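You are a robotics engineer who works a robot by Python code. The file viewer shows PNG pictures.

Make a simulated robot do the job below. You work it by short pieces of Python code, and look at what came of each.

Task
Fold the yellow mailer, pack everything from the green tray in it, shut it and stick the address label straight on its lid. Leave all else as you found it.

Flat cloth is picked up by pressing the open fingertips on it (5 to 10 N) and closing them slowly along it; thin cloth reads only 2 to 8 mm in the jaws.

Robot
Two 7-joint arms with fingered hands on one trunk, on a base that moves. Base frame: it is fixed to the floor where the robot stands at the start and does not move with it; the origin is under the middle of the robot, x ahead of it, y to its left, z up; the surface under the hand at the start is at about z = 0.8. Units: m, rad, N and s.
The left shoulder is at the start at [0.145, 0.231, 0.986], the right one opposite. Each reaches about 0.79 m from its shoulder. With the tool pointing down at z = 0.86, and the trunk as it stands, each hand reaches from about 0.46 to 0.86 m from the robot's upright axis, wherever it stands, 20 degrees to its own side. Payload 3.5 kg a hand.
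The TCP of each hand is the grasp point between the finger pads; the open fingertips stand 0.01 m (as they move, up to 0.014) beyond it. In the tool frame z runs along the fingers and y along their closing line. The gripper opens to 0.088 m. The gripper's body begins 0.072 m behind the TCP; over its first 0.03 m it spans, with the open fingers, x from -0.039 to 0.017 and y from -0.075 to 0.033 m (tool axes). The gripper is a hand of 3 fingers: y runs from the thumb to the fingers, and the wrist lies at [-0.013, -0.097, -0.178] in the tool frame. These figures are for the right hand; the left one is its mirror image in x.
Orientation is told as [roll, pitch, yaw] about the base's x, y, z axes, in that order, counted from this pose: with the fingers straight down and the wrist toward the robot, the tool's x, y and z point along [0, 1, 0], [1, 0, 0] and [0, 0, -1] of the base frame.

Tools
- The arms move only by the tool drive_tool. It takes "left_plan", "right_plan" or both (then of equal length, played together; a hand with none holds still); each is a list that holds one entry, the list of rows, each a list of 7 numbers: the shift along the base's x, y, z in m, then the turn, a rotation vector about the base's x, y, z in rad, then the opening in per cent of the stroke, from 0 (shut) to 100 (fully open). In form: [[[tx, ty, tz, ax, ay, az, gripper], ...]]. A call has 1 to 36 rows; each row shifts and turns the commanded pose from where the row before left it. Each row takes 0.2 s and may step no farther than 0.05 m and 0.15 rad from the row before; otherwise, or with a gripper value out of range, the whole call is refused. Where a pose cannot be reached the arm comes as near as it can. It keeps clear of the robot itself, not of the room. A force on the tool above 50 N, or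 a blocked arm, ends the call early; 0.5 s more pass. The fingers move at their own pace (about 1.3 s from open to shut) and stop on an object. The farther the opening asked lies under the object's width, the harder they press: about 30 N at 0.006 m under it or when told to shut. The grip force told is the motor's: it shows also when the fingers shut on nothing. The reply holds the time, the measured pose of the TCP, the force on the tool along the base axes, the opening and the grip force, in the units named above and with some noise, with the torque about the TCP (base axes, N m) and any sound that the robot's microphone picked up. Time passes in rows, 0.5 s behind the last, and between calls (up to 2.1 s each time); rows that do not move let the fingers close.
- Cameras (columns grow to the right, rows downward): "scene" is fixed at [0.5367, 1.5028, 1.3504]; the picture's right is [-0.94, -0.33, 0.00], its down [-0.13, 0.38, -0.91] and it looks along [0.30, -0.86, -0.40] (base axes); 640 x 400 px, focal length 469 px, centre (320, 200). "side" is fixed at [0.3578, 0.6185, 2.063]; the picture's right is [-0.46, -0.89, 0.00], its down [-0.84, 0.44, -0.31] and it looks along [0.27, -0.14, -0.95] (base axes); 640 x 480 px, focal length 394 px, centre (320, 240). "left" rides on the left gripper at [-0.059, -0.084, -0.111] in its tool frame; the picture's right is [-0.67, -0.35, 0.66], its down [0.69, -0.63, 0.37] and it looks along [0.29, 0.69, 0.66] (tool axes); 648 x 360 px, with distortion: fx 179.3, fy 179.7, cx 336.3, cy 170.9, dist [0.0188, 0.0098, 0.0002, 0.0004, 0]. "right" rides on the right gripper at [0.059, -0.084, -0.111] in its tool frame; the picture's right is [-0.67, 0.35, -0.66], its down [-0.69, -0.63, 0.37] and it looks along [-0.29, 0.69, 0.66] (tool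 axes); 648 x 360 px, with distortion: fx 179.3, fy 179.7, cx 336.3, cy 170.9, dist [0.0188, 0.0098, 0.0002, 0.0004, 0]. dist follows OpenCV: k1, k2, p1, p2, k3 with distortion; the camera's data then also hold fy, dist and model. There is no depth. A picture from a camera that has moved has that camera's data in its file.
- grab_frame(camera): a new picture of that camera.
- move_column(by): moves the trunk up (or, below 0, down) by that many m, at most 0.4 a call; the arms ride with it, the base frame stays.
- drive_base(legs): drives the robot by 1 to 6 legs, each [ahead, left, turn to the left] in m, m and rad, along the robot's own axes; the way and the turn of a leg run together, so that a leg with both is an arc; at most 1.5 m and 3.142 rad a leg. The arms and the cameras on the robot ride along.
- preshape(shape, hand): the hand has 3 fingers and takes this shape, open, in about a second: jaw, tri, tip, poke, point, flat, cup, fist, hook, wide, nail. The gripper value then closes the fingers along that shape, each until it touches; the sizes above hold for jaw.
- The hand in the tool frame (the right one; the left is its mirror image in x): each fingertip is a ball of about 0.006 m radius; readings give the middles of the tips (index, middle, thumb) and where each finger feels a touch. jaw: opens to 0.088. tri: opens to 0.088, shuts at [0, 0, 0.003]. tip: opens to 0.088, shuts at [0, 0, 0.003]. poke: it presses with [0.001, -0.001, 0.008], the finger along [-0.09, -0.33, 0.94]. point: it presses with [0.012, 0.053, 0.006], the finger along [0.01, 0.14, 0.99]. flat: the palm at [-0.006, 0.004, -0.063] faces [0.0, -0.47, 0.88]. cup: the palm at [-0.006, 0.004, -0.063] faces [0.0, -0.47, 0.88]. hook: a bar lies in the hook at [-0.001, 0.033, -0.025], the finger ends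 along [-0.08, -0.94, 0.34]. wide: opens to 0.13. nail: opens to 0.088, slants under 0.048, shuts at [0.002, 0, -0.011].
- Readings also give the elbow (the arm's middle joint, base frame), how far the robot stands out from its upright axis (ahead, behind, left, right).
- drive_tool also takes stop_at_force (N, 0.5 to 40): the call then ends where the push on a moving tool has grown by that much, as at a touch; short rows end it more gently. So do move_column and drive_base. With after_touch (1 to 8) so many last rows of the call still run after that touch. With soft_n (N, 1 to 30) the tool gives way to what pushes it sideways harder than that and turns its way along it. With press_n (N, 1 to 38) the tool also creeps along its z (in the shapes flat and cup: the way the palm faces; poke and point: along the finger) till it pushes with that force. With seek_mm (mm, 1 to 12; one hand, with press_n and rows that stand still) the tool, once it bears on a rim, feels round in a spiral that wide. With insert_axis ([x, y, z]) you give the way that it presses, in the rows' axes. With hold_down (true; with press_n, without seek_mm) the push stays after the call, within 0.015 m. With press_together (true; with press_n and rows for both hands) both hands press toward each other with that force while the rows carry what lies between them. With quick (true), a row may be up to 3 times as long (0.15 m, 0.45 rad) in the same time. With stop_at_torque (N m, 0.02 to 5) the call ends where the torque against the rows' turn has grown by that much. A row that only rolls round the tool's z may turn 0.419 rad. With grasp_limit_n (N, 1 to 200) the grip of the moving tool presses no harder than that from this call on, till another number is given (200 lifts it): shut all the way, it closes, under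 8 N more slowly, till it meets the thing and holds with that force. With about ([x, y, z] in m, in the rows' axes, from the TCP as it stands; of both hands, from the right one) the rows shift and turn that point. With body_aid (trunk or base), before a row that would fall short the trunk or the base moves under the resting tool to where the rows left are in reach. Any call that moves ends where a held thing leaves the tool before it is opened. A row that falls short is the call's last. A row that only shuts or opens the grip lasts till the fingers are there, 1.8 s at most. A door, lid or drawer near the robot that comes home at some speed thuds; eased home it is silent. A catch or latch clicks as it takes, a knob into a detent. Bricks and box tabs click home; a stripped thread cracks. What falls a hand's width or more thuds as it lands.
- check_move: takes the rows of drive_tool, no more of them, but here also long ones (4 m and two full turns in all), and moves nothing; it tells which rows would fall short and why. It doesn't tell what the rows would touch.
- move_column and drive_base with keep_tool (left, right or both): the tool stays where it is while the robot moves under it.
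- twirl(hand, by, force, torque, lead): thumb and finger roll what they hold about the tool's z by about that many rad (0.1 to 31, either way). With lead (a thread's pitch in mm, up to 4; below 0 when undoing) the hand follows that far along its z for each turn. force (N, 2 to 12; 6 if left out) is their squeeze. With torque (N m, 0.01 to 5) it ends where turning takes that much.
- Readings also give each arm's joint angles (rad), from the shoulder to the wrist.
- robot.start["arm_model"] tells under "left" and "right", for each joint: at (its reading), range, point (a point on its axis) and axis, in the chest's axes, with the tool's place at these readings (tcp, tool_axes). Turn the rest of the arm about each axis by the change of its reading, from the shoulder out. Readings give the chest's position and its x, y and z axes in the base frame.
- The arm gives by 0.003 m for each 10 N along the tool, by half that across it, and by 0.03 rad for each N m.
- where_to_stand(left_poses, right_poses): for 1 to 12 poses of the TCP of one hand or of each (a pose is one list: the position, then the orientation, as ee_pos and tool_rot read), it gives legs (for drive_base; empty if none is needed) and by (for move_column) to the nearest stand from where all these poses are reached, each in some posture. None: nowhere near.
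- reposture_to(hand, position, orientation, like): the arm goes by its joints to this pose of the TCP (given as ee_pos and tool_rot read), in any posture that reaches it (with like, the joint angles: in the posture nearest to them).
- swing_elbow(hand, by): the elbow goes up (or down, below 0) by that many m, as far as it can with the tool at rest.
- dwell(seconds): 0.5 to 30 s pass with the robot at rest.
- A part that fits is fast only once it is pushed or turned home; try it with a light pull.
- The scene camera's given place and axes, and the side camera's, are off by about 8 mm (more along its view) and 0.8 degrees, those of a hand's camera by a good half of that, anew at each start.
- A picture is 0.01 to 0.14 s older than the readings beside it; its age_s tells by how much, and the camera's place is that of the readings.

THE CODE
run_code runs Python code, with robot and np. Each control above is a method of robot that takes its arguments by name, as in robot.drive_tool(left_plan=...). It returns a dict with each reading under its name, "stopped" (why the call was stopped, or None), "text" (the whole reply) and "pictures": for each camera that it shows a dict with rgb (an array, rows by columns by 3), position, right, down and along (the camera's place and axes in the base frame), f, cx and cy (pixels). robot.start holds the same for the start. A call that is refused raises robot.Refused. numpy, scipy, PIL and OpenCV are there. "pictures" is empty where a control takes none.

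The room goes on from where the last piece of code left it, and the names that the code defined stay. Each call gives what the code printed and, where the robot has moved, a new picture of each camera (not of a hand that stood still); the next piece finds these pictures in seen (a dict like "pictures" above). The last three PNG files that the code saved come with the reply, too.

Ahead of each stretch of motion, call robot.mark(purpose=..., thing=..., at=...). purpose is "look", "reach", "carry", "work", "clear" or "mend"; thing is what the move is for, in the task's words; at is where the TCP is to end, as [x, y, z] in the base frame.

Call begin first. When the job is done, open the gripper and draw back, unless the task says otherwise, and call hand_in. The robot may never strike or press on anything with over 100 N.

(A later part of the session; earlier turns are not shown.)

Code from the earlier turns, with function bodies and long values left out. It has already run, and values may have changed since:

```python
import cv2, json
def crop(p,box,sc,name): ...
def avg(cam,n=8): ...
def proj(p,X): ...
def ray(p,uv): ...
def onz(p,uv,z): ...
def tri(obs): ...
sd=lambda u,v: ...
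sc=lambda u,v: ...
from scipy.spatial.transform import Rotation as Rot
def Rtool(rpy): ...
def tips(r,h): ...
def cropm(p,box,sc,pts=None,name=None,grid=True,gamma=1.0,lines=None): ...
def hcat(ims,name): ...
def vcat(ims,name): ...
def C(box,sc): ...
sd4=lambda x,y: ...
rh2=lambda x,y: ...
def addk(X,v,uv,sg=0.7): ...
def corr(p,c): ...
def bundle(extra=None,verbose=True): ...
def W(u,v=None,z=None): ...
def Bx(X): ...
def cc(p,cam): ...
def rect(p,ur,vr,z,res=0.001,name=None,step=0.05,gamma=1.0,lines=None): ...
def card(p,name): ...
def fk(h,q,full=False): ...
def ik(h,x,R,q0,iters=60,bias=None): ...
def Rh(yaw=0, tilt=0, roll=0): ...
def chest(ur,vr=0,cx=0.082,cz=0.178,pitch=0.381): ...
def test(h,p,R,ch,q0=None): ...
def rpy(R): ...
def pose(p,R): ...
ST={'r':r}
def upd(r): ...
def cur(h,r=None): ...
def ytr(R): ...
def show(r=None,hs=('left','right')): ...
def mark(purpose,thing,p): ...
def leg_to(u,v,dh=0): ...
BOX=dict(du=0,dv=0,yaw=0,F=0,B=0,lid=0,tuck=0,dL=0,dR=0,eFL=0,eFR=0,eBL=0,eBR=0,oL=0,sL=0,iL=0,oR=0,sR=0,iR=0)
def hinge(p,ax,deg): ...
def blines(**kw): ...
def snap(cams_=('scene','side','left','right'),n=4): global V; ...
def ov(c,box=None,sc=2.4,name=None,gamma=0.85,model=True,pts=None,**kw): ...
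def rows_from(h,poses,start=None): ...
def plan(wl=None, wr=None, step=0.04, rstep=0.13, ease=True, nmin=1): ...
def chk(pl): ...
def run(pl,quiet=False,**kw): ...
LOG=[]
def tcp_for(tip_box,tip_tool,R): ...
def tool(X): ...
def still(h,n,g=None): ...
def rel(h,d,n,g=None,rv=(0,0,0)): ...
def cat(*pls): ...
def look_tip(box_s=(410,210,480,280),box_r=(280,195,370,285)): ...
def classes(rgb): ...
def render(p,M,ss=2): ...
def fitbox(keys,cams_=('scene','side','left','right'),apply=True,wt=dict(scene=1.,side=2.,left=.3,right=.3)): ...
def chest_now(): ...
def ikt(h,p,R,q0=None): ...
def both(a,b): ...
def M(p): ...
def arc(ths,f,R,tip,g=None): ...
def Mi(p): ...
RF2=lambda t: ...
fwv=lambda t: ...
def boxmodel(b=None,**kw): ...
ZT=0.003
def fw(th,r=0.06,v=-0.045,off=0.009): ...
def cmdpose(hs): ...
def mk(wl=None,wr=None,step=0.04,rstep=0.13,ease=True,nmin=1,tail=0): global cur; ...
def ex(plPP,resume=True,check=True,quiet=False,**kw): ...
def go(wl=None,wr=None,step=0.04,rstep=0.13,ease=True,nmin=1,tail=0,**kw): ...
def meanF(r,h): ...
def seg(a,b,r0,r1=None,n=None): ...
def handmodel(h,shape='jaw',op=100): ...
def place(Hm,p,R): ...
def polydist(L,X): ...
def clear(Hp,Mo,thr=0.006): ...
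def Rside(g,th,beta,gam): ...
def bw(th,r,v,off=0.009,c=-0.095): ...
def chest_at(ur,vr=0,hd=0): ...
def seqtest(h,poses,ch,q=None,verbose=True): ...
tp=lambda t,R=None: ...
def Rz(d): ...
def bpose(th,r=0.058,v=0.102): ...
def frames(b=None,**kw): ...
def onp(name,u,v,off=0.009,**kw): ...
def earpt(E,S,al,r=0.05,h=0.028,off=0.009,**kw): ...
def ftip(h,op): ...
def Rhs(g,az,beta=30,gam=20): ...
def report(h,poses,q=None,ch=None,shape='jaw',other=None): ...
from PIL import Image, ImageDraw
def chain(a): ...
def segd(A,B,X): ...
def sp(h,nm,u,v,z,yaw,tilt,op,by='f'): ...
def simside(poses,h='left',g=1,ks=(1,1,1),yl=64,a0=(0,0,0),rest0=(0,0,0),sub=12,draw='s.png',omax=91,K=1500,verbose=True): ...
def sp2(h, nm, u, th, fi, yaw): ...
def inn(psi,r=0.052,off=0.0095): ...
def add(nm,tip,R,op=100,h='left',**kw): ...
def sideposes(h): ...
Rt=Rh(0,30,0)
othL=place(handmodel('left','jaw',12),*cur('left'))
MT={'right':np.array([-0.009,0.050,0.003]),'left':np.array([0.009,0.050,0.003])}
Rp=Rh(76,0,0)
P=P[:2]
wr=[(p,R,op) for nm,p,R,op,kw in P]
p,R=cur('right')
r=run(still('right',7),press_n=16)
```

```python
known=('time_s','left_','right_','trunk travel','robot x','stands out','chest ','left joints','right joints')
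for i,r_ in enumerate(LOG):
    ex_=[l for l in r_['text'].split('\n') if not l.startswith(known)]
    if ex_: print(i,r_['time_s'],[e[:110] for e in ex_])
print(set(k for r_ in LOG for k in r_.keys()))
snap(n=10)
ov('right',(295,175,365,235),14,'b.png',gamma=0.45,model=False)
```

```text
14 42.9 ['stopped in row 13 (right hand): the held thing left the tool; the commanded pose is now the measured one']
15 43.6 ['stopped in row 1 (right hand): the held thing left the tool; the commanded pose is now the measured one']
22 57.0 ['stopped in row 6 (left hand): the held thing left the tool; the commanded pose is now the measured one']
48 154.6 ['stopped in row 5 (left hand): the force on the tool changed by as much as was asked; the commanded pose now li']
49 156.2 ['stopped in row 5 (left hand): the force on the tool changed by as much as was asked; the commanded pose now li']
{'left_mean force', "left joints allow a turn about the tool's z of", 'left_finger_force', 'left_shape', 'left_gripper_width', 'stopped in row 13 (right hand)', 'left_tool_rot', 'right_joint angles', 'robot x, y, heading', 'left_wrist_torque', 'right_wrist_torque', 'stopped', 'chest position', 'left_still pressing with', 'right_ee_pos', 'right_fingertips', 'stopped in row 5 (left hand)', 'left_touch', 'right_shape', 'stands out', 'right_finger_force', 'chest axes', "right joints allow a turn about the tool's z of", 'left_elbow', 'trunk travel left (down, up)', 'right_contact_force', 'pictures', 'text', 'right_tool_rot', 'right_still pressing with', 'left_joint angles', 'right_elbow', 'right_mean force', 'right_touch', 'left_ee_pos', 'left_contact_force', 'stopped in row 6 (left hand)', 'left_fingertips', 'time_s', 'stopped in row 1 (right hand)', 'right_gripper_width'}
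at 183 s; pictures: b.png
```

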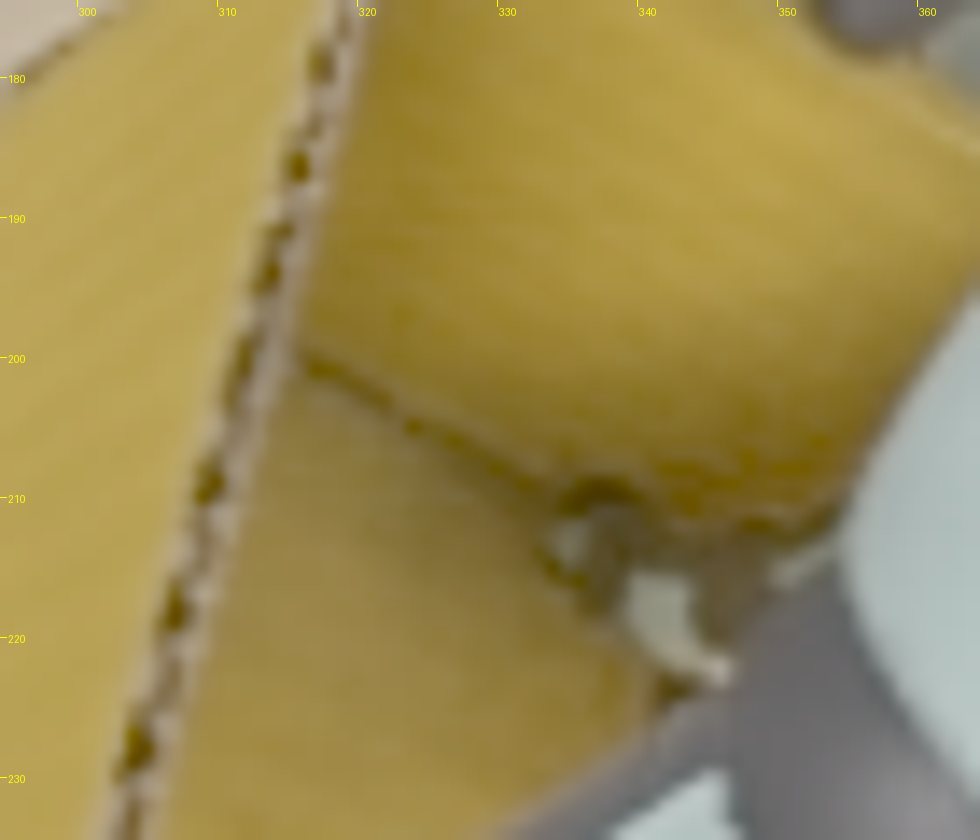

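```python
p,R=cur('left')
mark('work','mailer left inner wall (pinch tabs home)',p+[0,0,0.004])
r=go(wl=[(p+[0,0,0.005],R,0)],step=0.004,tail=5,grasp_limit_n=30); show(hs=['right'])
```

```text
t 184.9 stopped: None | base [-0.6582  0.0204] -0.098 chest z 1.0845 [-0.166, 0.288]
  left jaw p [-0.1409  0.1123  0.016 ] ytr [-89.8  -1.1   0.1] F [ 2.1 -1.7 -2.9] w 0.0084 gf 29.9 elbow [-0.33  0.41  0.15] q [ 0.94  0.9  -0.63  1.74  1.96 -1.51 -0.24]
     tips [[-0.1438, 0.1011, 0.013], [-0.1311, 0.1003, 0.0145], [-0.1406, 0.1165, 0.0155]]
  >> left_mean force: [1.16, -1.31, -0.77]
  >> left_touch: [[-0.0032, 0.0085, 0.0037], [0.01, 0.009, 0.0009], [-0.0002, 0.0002, 0.0009]]
  >> right_mean force: [-3.02, 3.58, 12.69]
  >> right_touch: [-, [-0.0121, 0.0515, 0.0093], -]
  >> left joints allow a turn about the tool's z of: [2.793, -1.571]
t 184.9 stopped: None | base [-0.6582  0.0204] -0.098 chest z 1.0845 [-0.166, 0.288]
  right jaw p [-0.2085  0.0646  0.0819] ytr [76.7  1.2 -0.1] F [-4.6  2.1 13.4] w 0.0851 gf 0.1 elbow [-0.34 -0.26  0.12] q [ 1.15  0.28 -0.67  1.78  1.6  -1.78  0.43]
     tips [[-0.2036, 0.1137, 0.0804], [-0.1879, 0.1103, 0.0805], [-0.2208, 0.0148, 0.0795]]
  >> left_mean force: [1.16, -1.31, -0.77]
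  >> left_touch: [[-0.0032, 0.0085, 0.0037], [0.01, 0.009, 0.0009], [-0.0002, 0.0002, 0.0009]]
  >> right_mean force: [-3.02, 3.58, 12.69]
  >> right_touch: [-, [-0.0121, 0.0515, 0.0093], -]
  >> left joints allow a turn about the tool's z of: [2.793, -1.571]
at 185 s; pictures: scene, left, side
```

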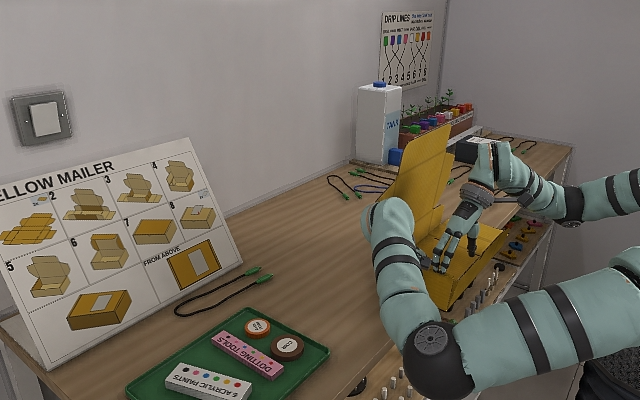

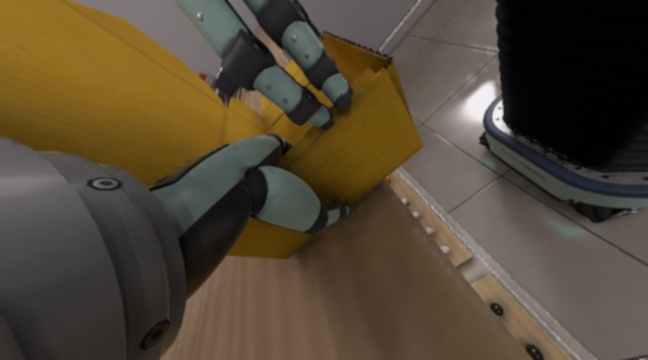

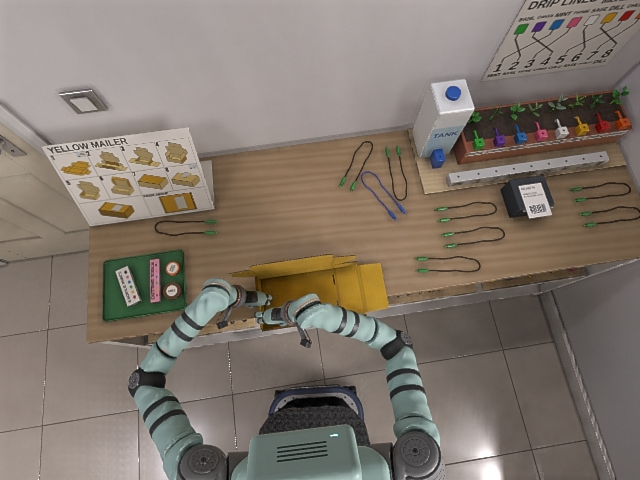

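```python
p,R=cur('left')
mark('work','mailer left inner wall (press down)',p-[0,0,0.005])
r=go(wl=[(p-[0,0,0.0065],R,0)],step=0.003,tail=3); show(hs=['right'])
snap(); fitbox(['du','dv','yaw','B','lid'],cams_=('scene','side'))
ov('scene',(390,210,500,320),8,'a.png'); ov('left',(240,0,460,280),3.5,'c.png',gamma=0.7); ov('right',(260,120,420,260),6,'b.png',gamma=0.6,model=False)
```

```text
t 186.5 stopped: None | base [-0.6582  0.0204] -0.098 chest z 1.0846 [-0.166, 0.288]
  left jaw p [-0.1391  0.1137  0.0132] ytr [-89.6  -0.9   0.2] F [4.  0.5 5.8] w 0.0085 gf 29.3 elbow [-0.33  0.41  0.15] q [ 0.94  0.89 -0.63  1.74  1.95 -1.5  -0.25]
     tips [[-0.1446, 0.1026, 0.0108], [-0.1292, 0.1018, 0.0117], [-0.1388, 0.1179, 0.0127]]
  >> left_mean force: [3.13, 0.21, 4.4]
  >> left_touch: [[-0.0052, 0.009, 0.0036], [0.0104, 0.0097, 0.002], [-0.0002, -0.0013, 0.0003]]
  >> right_mean force: [1.11, 1.8, 13.5]
  >> right_touch: [-, [-0.0119, 0.0527, 0.0081], -]
  >> left joints allow a turn about the tool's z of: [2.793, -1.396]
t 186.5 stopped: None | base [-0.6582  0.0204] -0.098 chest z 1.0846 [-0.166, 0.288]
  right jaw p [-0.2053  0.0657  0.0824] ytr [76.   1.3 -0.2] F [ 1.2  2.1 13. ] w 0.0846 gf 0.1 elbow [-0.34 -0.26  0.12] q [ 1.15  0.28 -0.67  1.78  1.59 -1.77  0.43]
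     tips [[-0.1989, 0.1157, 0.0813], [-0.1835, 0.1122, 0.0803], [-0.2171, 0.0169, 0.0799]]
  >> left_mean force: [3.13, 0.21, 4.4]
  >> left_touch: [[-0.0052, 0.009, 0.0036], [0.0104, 0.0097, 0.002], [-0.0002, -0.0013, 0.0003]]
  >> right_mean force: [1.11, 1.8, 13.5]
  >> right_touch: [-, [-0.0119, 0.0527, 0.0081], -]
  >> left joints allow a turn about the tool's z of: [2.793, -1.396]
fit {'du': -0.1401, 'dv': -0.0113, 'yaw': -0.1253, 'B': 88.7568, 'lid': 6.2797} cost 1283 -> 1000
at 187 s; pictures: scene, left, side, a.png, c.png, b.png
```

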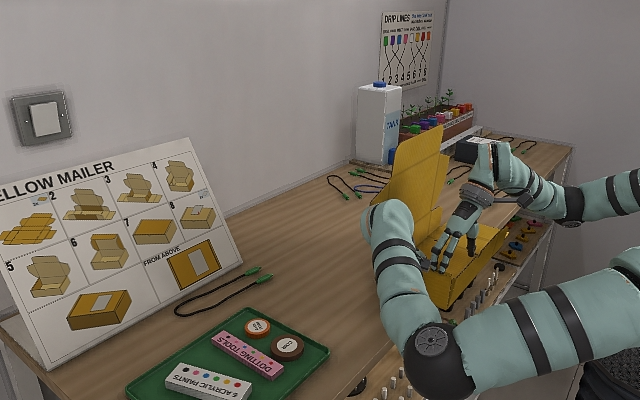

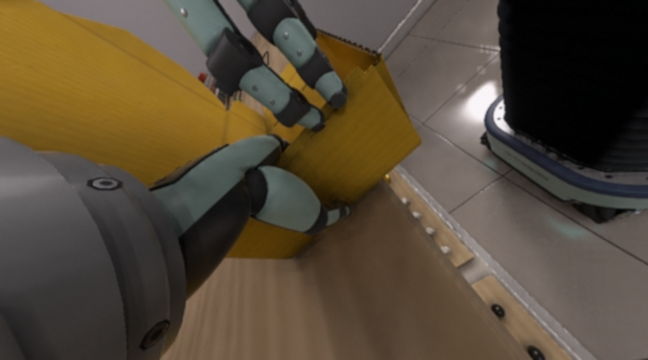

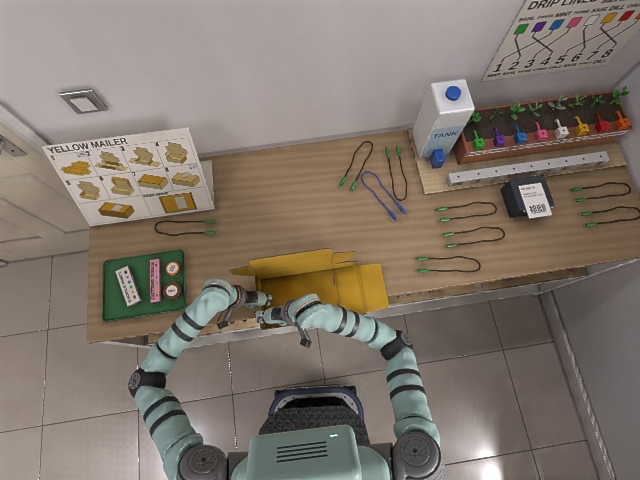

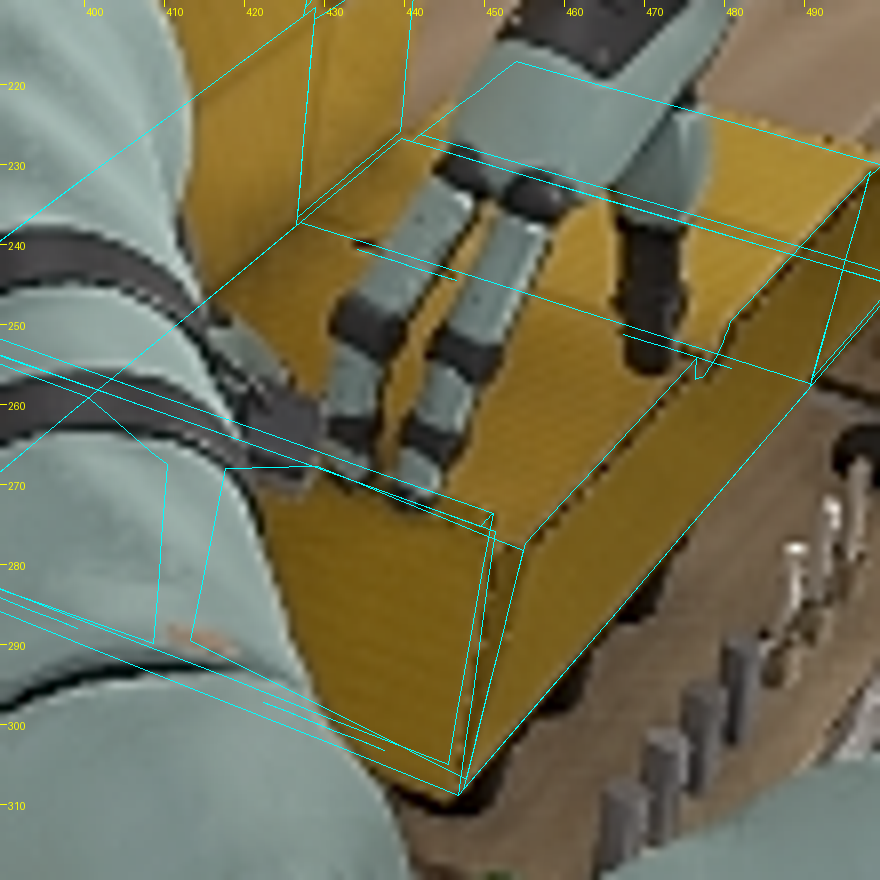

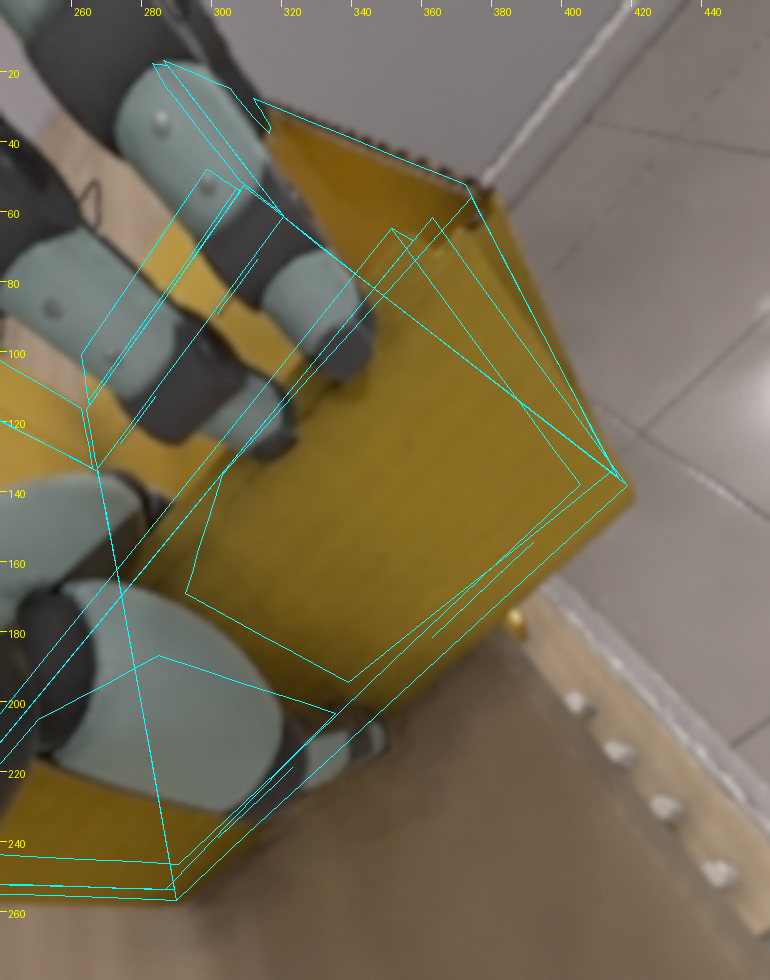

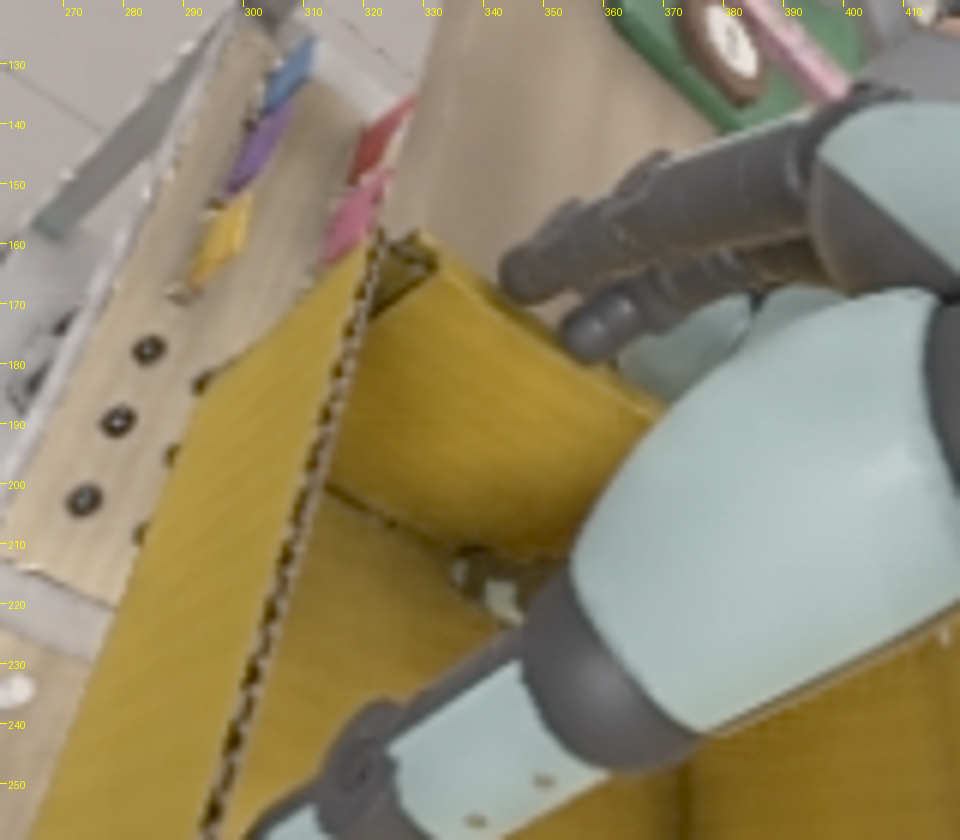

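```python
snap(n=10)
a=ov('left',(335,45,395,105),11,None,gamma=0.5,model=False); b=ov('right',(310,145,360,195),13.2,None,gamma=0.5,model=False); hcat([a,b],'a.png')
def foldpts(o,s,i,g=1):
    F=frames(oL=o,sL=s,iL=i,oR=o,sR=s,iR=i); S='L' if g>0 else 'R'; L=[]
    for nm,u,v0,v1 in(('o'+S,-.0795,.17,.196),('s'+S,-.076,.196,.203),('i'+S,-.076,.203,.23)):
        L.append(np.array([(F[nm]@np.array([u,g*v,z,1]))[:3] for v,z in((v0,ZT),(v1,ZT),(v1,0),(v0,0),(v0,ZT))]))
    return L
```

```text
at 187 s; pictures: a.png
```

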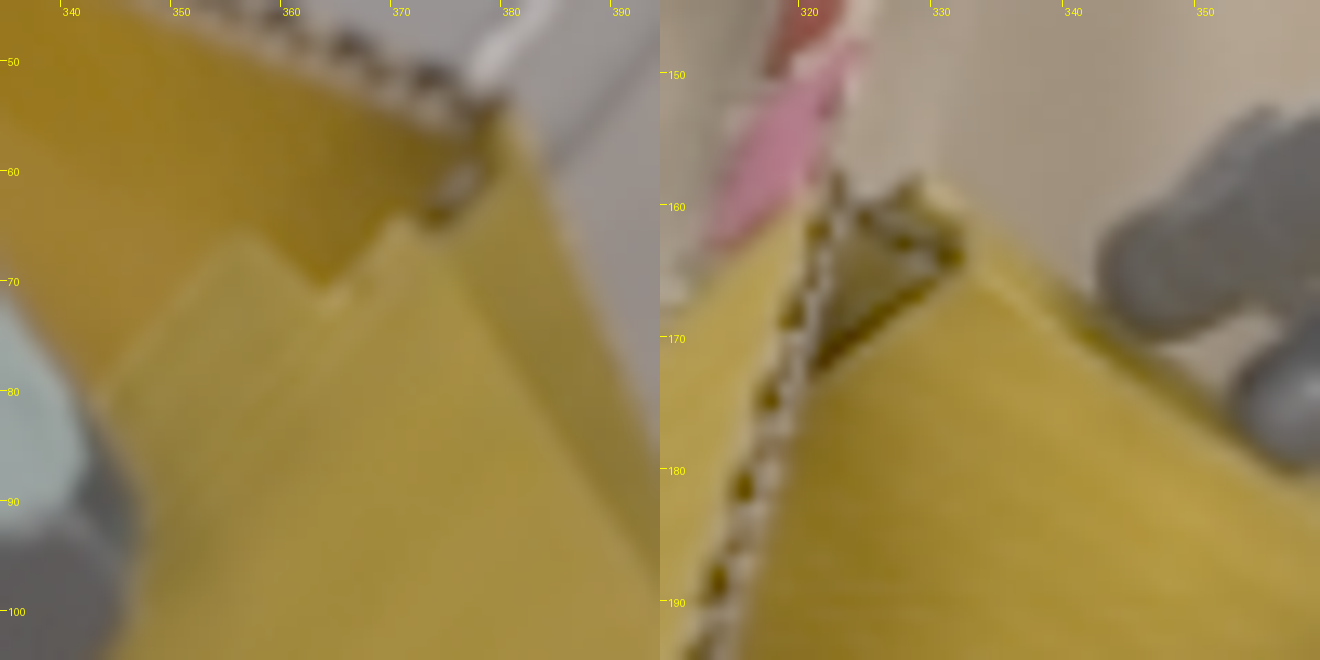

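```python
pl_,pr_=cc(V['left'],'left'),cc(V['right'],'right')
for nm,a,b in (('inner top',(356.5,65.5),(333,163)),('spine outer',(364.5,71),(329.5,158)),('front wall top corner',(380,53.5),(323,158))):
    X,e=tri([(pl_,a),(pr_,b)]); print(nm,Bx(X).round(4),Mi(Bx(X)).round(4),np.round(e,4))
for z in (0.074,0.076,0.078):
    print(z,[Bx(onz(pl_,np.array(q_),0.8+z)).round(4).tolist() for q_ in((356.5,65.5),(364.5,71),(370.5,64))],[Bx(onz(pr_,np.array(q_),0.8+z)).round(4).tolist() for q_ in((333,163),(329.5,158))])
print(Bx(pl_['position']),Bx(pr_['position']))
print('foot',[Bx(onz(pr_,np.array(q_),0.803)).round(4).tolist() for q_ in((314,201),(325,206.5),(333,210.5))], Bx(onz(pl_,np.array((420.5,141)),0.8)))
r=ST['r']
for h in('left','right'):
    p,R=cur(h); print(h,[None if t is None else (p+R@np.array(t)).round(4).tolist() for t in r[h+'_touch']] if isinstance(r[h+'_touch'],list) else r[h+'_touch'])
```

```text
inner top [-0.2152  0.1094  0.0774] [-0.0754  0.1205  0.0774] [0.0014 0.0014]
spine outer [-0.2172  0.1149  0.0748] [-0.0774  0.126   0.0748] [0.0004 0.0004]
front wall top corner [-0.2254  0.1115  0.073 ] [-0.0856  0.1226  0.073 ] [0.0016 0.0016]
0.074 [[-0.2175, 0.1042, 0.074], [-0.2171, 0.1133, 0.074], [-0.2208, 0.1135, 0.074]] [[-0.2115, 0.1128, 0.074], [-0.2171, 0.1157, 0.074]]
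0.076 [[-0.2168, 0.1079, 0.076], [-0.2165, 0.1167, 0.076], [-0.22, 0.1169, 0.076]] [[-0.2128, 0.1108, 0.076], [-0.2183, 0.1136, 0.076]]
0.078 [[-0.2161, 0.1117, 0.078], [-0.2158, 0.1201, 0.078], [-0.2192, 0.1202, 0.078]] [[-0.2141, 0.1087, 0.078], [-0.2195, 0.1115, 0.078]]
[-0.2013  0.1953  0.1222] [-0.2881 -0.0087  0.193 ]
foot [[-0.1813, 0.1052, 0.003], [-0.1621, 0.1062, 0.003], [-0.1472, 0.107, 0.003]] [-0.2189  0.1122  0.    ]
left [[-0.1442, 0.1047, 0.0094], [-0.1286, 0.1041, 0.0111], [-0.1393, 0.115, 0.0129]]
right [None, [-0.1809, 0.1141, 0.0756], None]
at 187 s; pictures: none, as the robot has not moved
```

```python
Rp2=Rh(80,0,0)@Rot.from_euler('y',-6,degrees=True).as_matrix()
print((Rp2@np.array([0.005,0.049,0.002])-Rp2@MT['right']).round(4))
if (Rp2@np.array([0.005,0.049,0.002])-Rp2@MT['right'])[2]<0.0015: Rp2=Rh(80,0,0)@Rot.from_euler('y',6,degrees=True).as_matrix()
print((Rp2@np.array([0.005,0.049,0.002])-Rp2@MT['right']).round(4))
othL=place(handmodel('left','jaw',12),*cur('left'))
P=[('lift',tcp_for((-0.184,0.109,0.087),MT['right'],Rp2),Rp2,100,{}),('on',tcp_for((-0.184,0.1062,0.0845),MT['right'],Rp2),Rp2,100,{})]
report('right',P,other=othL)
mark('work','mailer left inner wall (press top down)',P[-1][1])
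r=go(wr=[(p,R,op) for nm,p,R,op,kw in P],step=0.004,rstep=0.06,quiet=True)
r=run(still('left',2,0),grasp_limit_n=15,quiet=True)
r=run(still('right',8),press_n=22); show(hs=['left'])
```

```text
[-0.014   0.0015 -0.0005]
[-0.0138  0.0014  0.0025]
lift p [-0.201  0.061  0.091] e 0.0 [ 1.21  0.28 -0.65  1.66  1.78 -1.81  0.38] elb [-0.32 -0.26  0.13] m 0.68 {'middle-oL': 3, 'middle-sL': 3, 'middle-iL': 4}  hands 14
on p [-0.201  0.058  0.088] e 0.0 [ 1.2   0.29 -0.65  1.67  1.78 -1.81  0.37] elb [-0.32 -0.26  0.13] m 0.69 {'index-oL': 3, 'index-sL': 3, 'index-iL': 4, 'middle-eFL': 4, 'middle-oL': 2, 'middle-sL': 1, 'middle-iL': 1}  hands 13
t 191.2 stopped: None | base [-0.6582  0.0204] -0.098 chest z 1.0855 [-0.166, 0.288]
  right jaw p [-0.201   0.0598  0.0867] ytr [79.9  1.1  5.8] F [ 0.7 -2.8 22.5] w 0.0854 gf 0.0 elbow [-0.33 -0.26  0.13] q [ 1.18  0.29 -0.64  1.67  1.76 -1.78  0.35]
     tips [[-0.1981, 0.1102, 0.0861], [-0.1837, 0.109, 0.0841], [-0.2097, 0.0104, 0.0844]]
  >> left_mean force: [0.2, 1.21, 4.0]
  >> left_touch: [[-0.0043, 0.0082, 0.0027], [0.01, 0.0085, 0.0036], [0.001, -0.0015, 0.0013]]
  >> right_mean force: [-0.41, -3.5, 18.24]
  >> right_touch: [-, [-0.0125, 0.054, 0.009], -]
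  >> right joints allow a turn about the tool's z of: [2.269, -1.396]
t 191.2 stopped: None | base [-0.6582  0.0204] -0.098 chest z 1.0855 [-0.166, 0.288]
  left jaw p [-0.1423  0.1123  0.0128] ytr [-89.8  -1.1   0.2] F [0.1 1.1 4.4] w 0.0107 gf 15.5 elbow [-0.32  0.41  0.15] q [ 0.94  0.89 -0.63  1.73  1.95 -1.51 -0.25]
     tips [[-0.1469, 0.1011, 0.0107], [-0.1336, 0.0994, 0.0109], [-0.1416, 0.1178, 0.0124]]
  >> left_mean force: [0.2, 1.21, 4.0]
  >> left_touch: [[-0.0043, 0.0082, 0.0027], [0.01, 0.0085, 0.0036], [0.001, -0.0015, 0.0013]]
  >> right_mean force: [-0.41, -3.5, 18.24]
  >> right_touch: [-, [-0.0125, 0.054, 0.009], -]
  >> right joints allow a turn about the tool's z of: [2.269, -1.396]
at 191 s; pictures: scene, right, side
```

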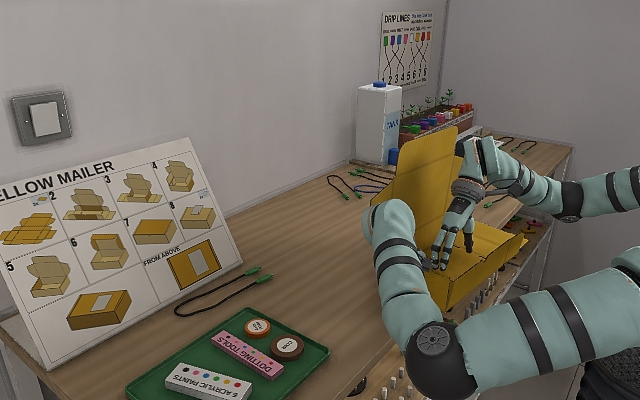

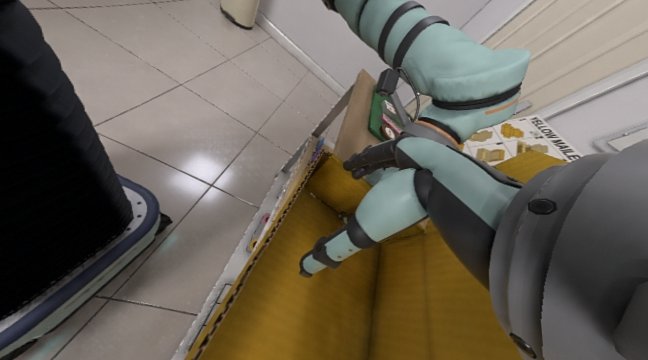

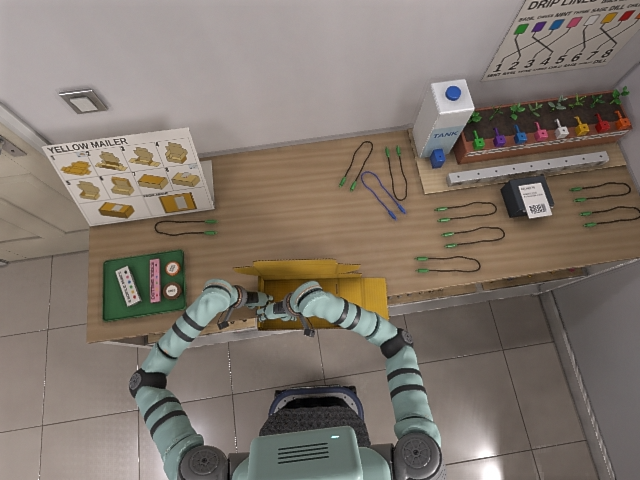

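```python
for r_ in LOG[-4:]: print(r_['time_s'],[l for l in r_['text'].split('\n') if not l.startswith(known)])
snap(n=8); BOX.update(yaw=-7,du=-0.155); fitbox(['du','dv','yaw','B','lid'],cams_=('scene','side'))
ov('scene',(370,110,550,320),4.6,'a.png'); ov('left',(240,0,460,280),3.5,'c.png',gamma=0.7); ov('right',(260,120,420,260),6,'b.png',gamma=0.6,model=False)
```

```text
186.5 []
188.2 []
189.1 []
191.2 []
fit {'du': -0.1559, 'dv': -0.0102, 'yaw': -7.4901, 'B': 88.9621, 'lid': 6.173} cost 1061 -> 918
at 191 s; pictures: a.png, c.png, b.png
```

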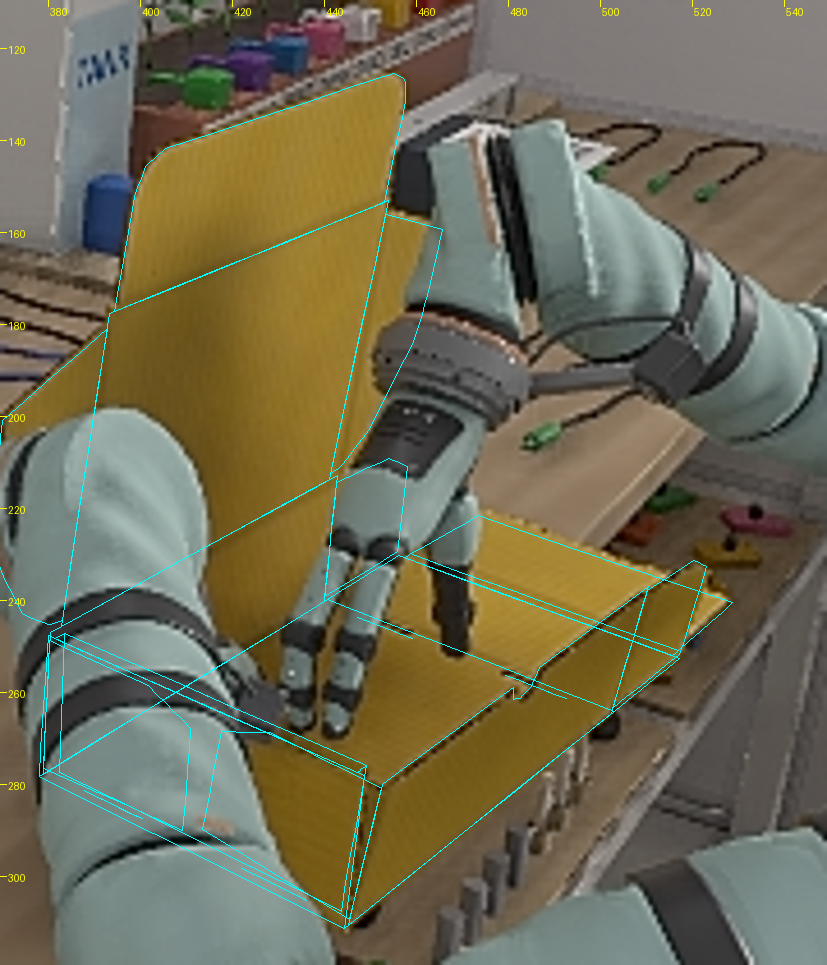

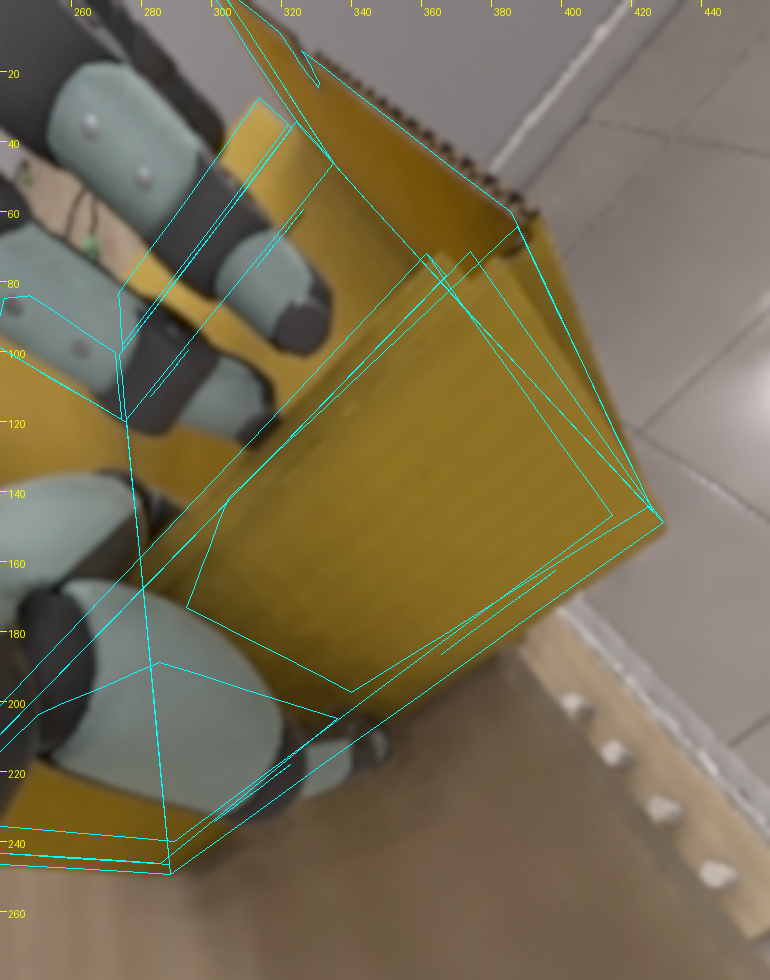

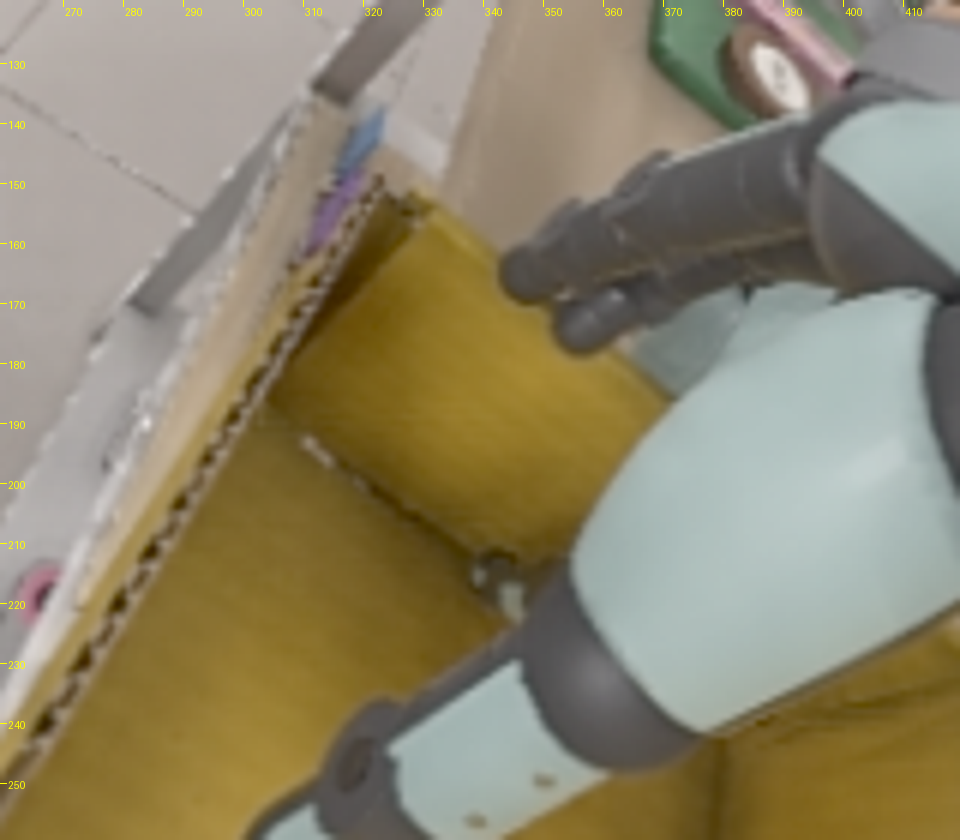

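```python
for i,r_ in enumerate(LOG):
    if r_['pictures']: print(i,r_['time_s'],list(r_['pictures']),[Bx(r_['pictures'][c]['position']).round(2).tolist() for c in('left','right') if c in r_['pictures']])
```

```text
at 191 s; pictures: none, as the robot has not moved
```

```python
def rectb(p,ur,vr,z,res,gamma=0.6,step=0.01):
    us=np.arange(ur[1],ur[0],-res); vs=np.arange(vr[1],vr[0],-res); V_,U=np.meshgrid(vs,us)
    Pb=np.stack([U,V_,np.full_like(U,z)],-1); X=W(Pb@Rz(BOX['yaw']).T+[BOX['du'],BOX['dv'],0]); uv=proj(p,X).astype(np.float32)
    rgb=(255*(p['rgb']/255.)**gamma).astype(np.uint8); im=Image.fromarray(cv2.remap(rgb,uv[...,0],uv[...,1],cv2.INTER_CUBIC)); d=ImageDraw.Draw(im,'RGBA')
    for u in np.arange(np.ceil(ur[0]/step)*step,ur[1],step): y=(ur[1]-u)/res; d.line([(0,y),(8,y)],fill=(255,255,255)); d.text((10,y-4),'%.3f'%u,fill=(255,255,255))
    for v in np.arange(np.ceil(vr[0]/step)*step,vr[1],step): x=(vr[1]-v)/res; d.line([(x,0),(x,im.height)],fill=(255,255,255,40)); d.text((x+2,2),'%.3f'%v,fill=(255,255,255))
    return im
snap(n=16)
a=rectb(cc(V['right'],'right'),(-0.09,0.02),(0.09,0.14),0.003,0.00013)
b=rectb(cc(V['side'],'side'),(-0.09,0.09),(-0.14,-0.09),0.003,0.00021)
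c=rectb(cc(V['scene'],'scene'),(-0.09,0.09),(-0.14,-0.09),0.003,0.00021)
d=rectb(cc(V['side'],'side'),(-0.09,0.09),(-0.30,-0.25),0.003,0.00021)
hcat([a,b,c,d],'a.png')
```

```text
at 191 s; pictures: a.png
```

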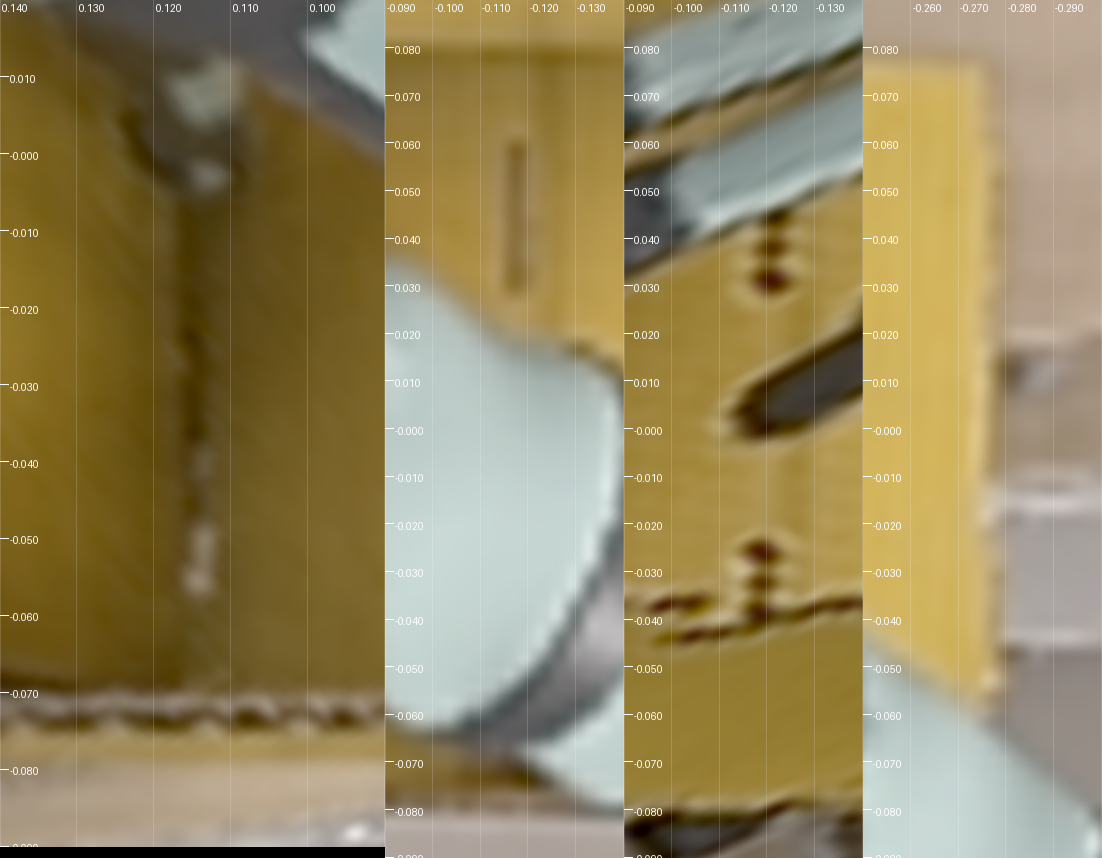

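```python
def sounds(n=3):
    for r_ in LOG[-n:]:
        s=[l for l in r_['text'].split('\n') if not l.startswith(known)]
        if s: print('SOUND/NOTE',r_['time_s'],s)
if not hasattr(robot,'_wrapped'):
    SPY=[]
    def spy(f):
        def g(*a,**k):
            o=f(*a,**k)
            try:
                t=o.get('text','') if isinstance(o,dict) else ''
                for l in t.split('\n'):
                    if any(w in l.lower() for w in('click','sound','thud','heard','crack')): SPY.append((f.__name__,l)); print('HEARD',f.__name__,l)
            except Exception as e: pass
            return o
        return g
    try:
        for nm in('check_move','grab_frame','drive_tool','dwell','preshape','drive_base','move_column'): setattr(robot,nm,spy(getattr(robot,nm)))
        robot._wrapped=True
    except Exception as e: print('no wrap',e)
p,R=cur('left'); mark('work','mailer left inner wall (let tabs drop)',p)
r=run(still('right',4),press_n=5,quiet=True)
r=run({'left':[[0,0,0,0,0,0,g] for g in(12,16,20,20,20)]}); show(hs=['right'])
snap(n=8); fitbox(['du','dv','yaw'],cams_=('scene','side'))
ov('left',(240,0,460,280),3.5,'c.png',gamma=0.7); ov('right',(260,120,420,260),6,'b.png',gamma=0.6,model=False)
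```

```text
t 194.4 stopped: None | base [-0.6582  0.0204] -0.098 chest z 1.0847 [-0.166, 0.288]
  left jaw p [-0.1398  0.1116  0.012 ] ytr [-89.8  -1.    0.2] F [-0.7 -1.8  2.6] w 0.0165 gf 0.0 elbow [-0.33  0.41  0.15] q [ 0.93  0.89 -0.63  1.74  1.95 -1.5  -0.25]
     tips [[-0.1431, 0.098, 0.0092], [-0.1306, 0.097, 0.0094], [-0.1391, 0.1204, 0.0099]]
  >> left_mean force: [-1.1, -0.46, 3.2]
  >> left_touch: [[-0.0055, 0.0131, 0.0076], [0.0074, 0.0123, 0.0059], -]
  >> right_mean force: [-0.18, -0.36, 0.59]
  >> right_touch: [-, [-0.0094, 0.0552, 0.0073], -]
  >> left joints allow a turn about the tool's z of: [2.618, -1.571]
t 194.4 stopped: None | base [-0.6582  0.0204] -0.098 chest z 1.0847 [-0.166, 0.288]
  right jaw p [-0.2017  0.0587  0.0853] ytr [79.8 -1.3  6.4] F [ 0.7 -1.8  1.5] w 0.0854 gf 0.1 elbow [-0.32 -0.26  0.14] q [ 1.22  0.29 -0.67  1.65  1.79 -1.82  0.38]
     tips [[-0.199, 0.1091, 0.0826], [-0.1846, 0.1062, 0.0792], [-0.2103, 0.0093, 0.0851]]
  >> left_mean force: [-1.1, -0.46, 3.2]
  >> left_touch: [[-0.0055, 0.0131, 0.0076], [0.0074, 0.0123, 0.0059], -]
  >> right_mean force: [-0.18, -0.36, 0.59]
  >> right_touch: [-, [-0.0094, 0.0552, 0.0073], -]
  >> left joints allow a turn about the tool's z of: [2.618, -1.571]
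fit {'du': -0.1516, 'dv': -0.0107, 'yaw': -7.575} cost 1573 -> 1165
at 194 s; pictures: scene, left, side, c.png, b.png
```

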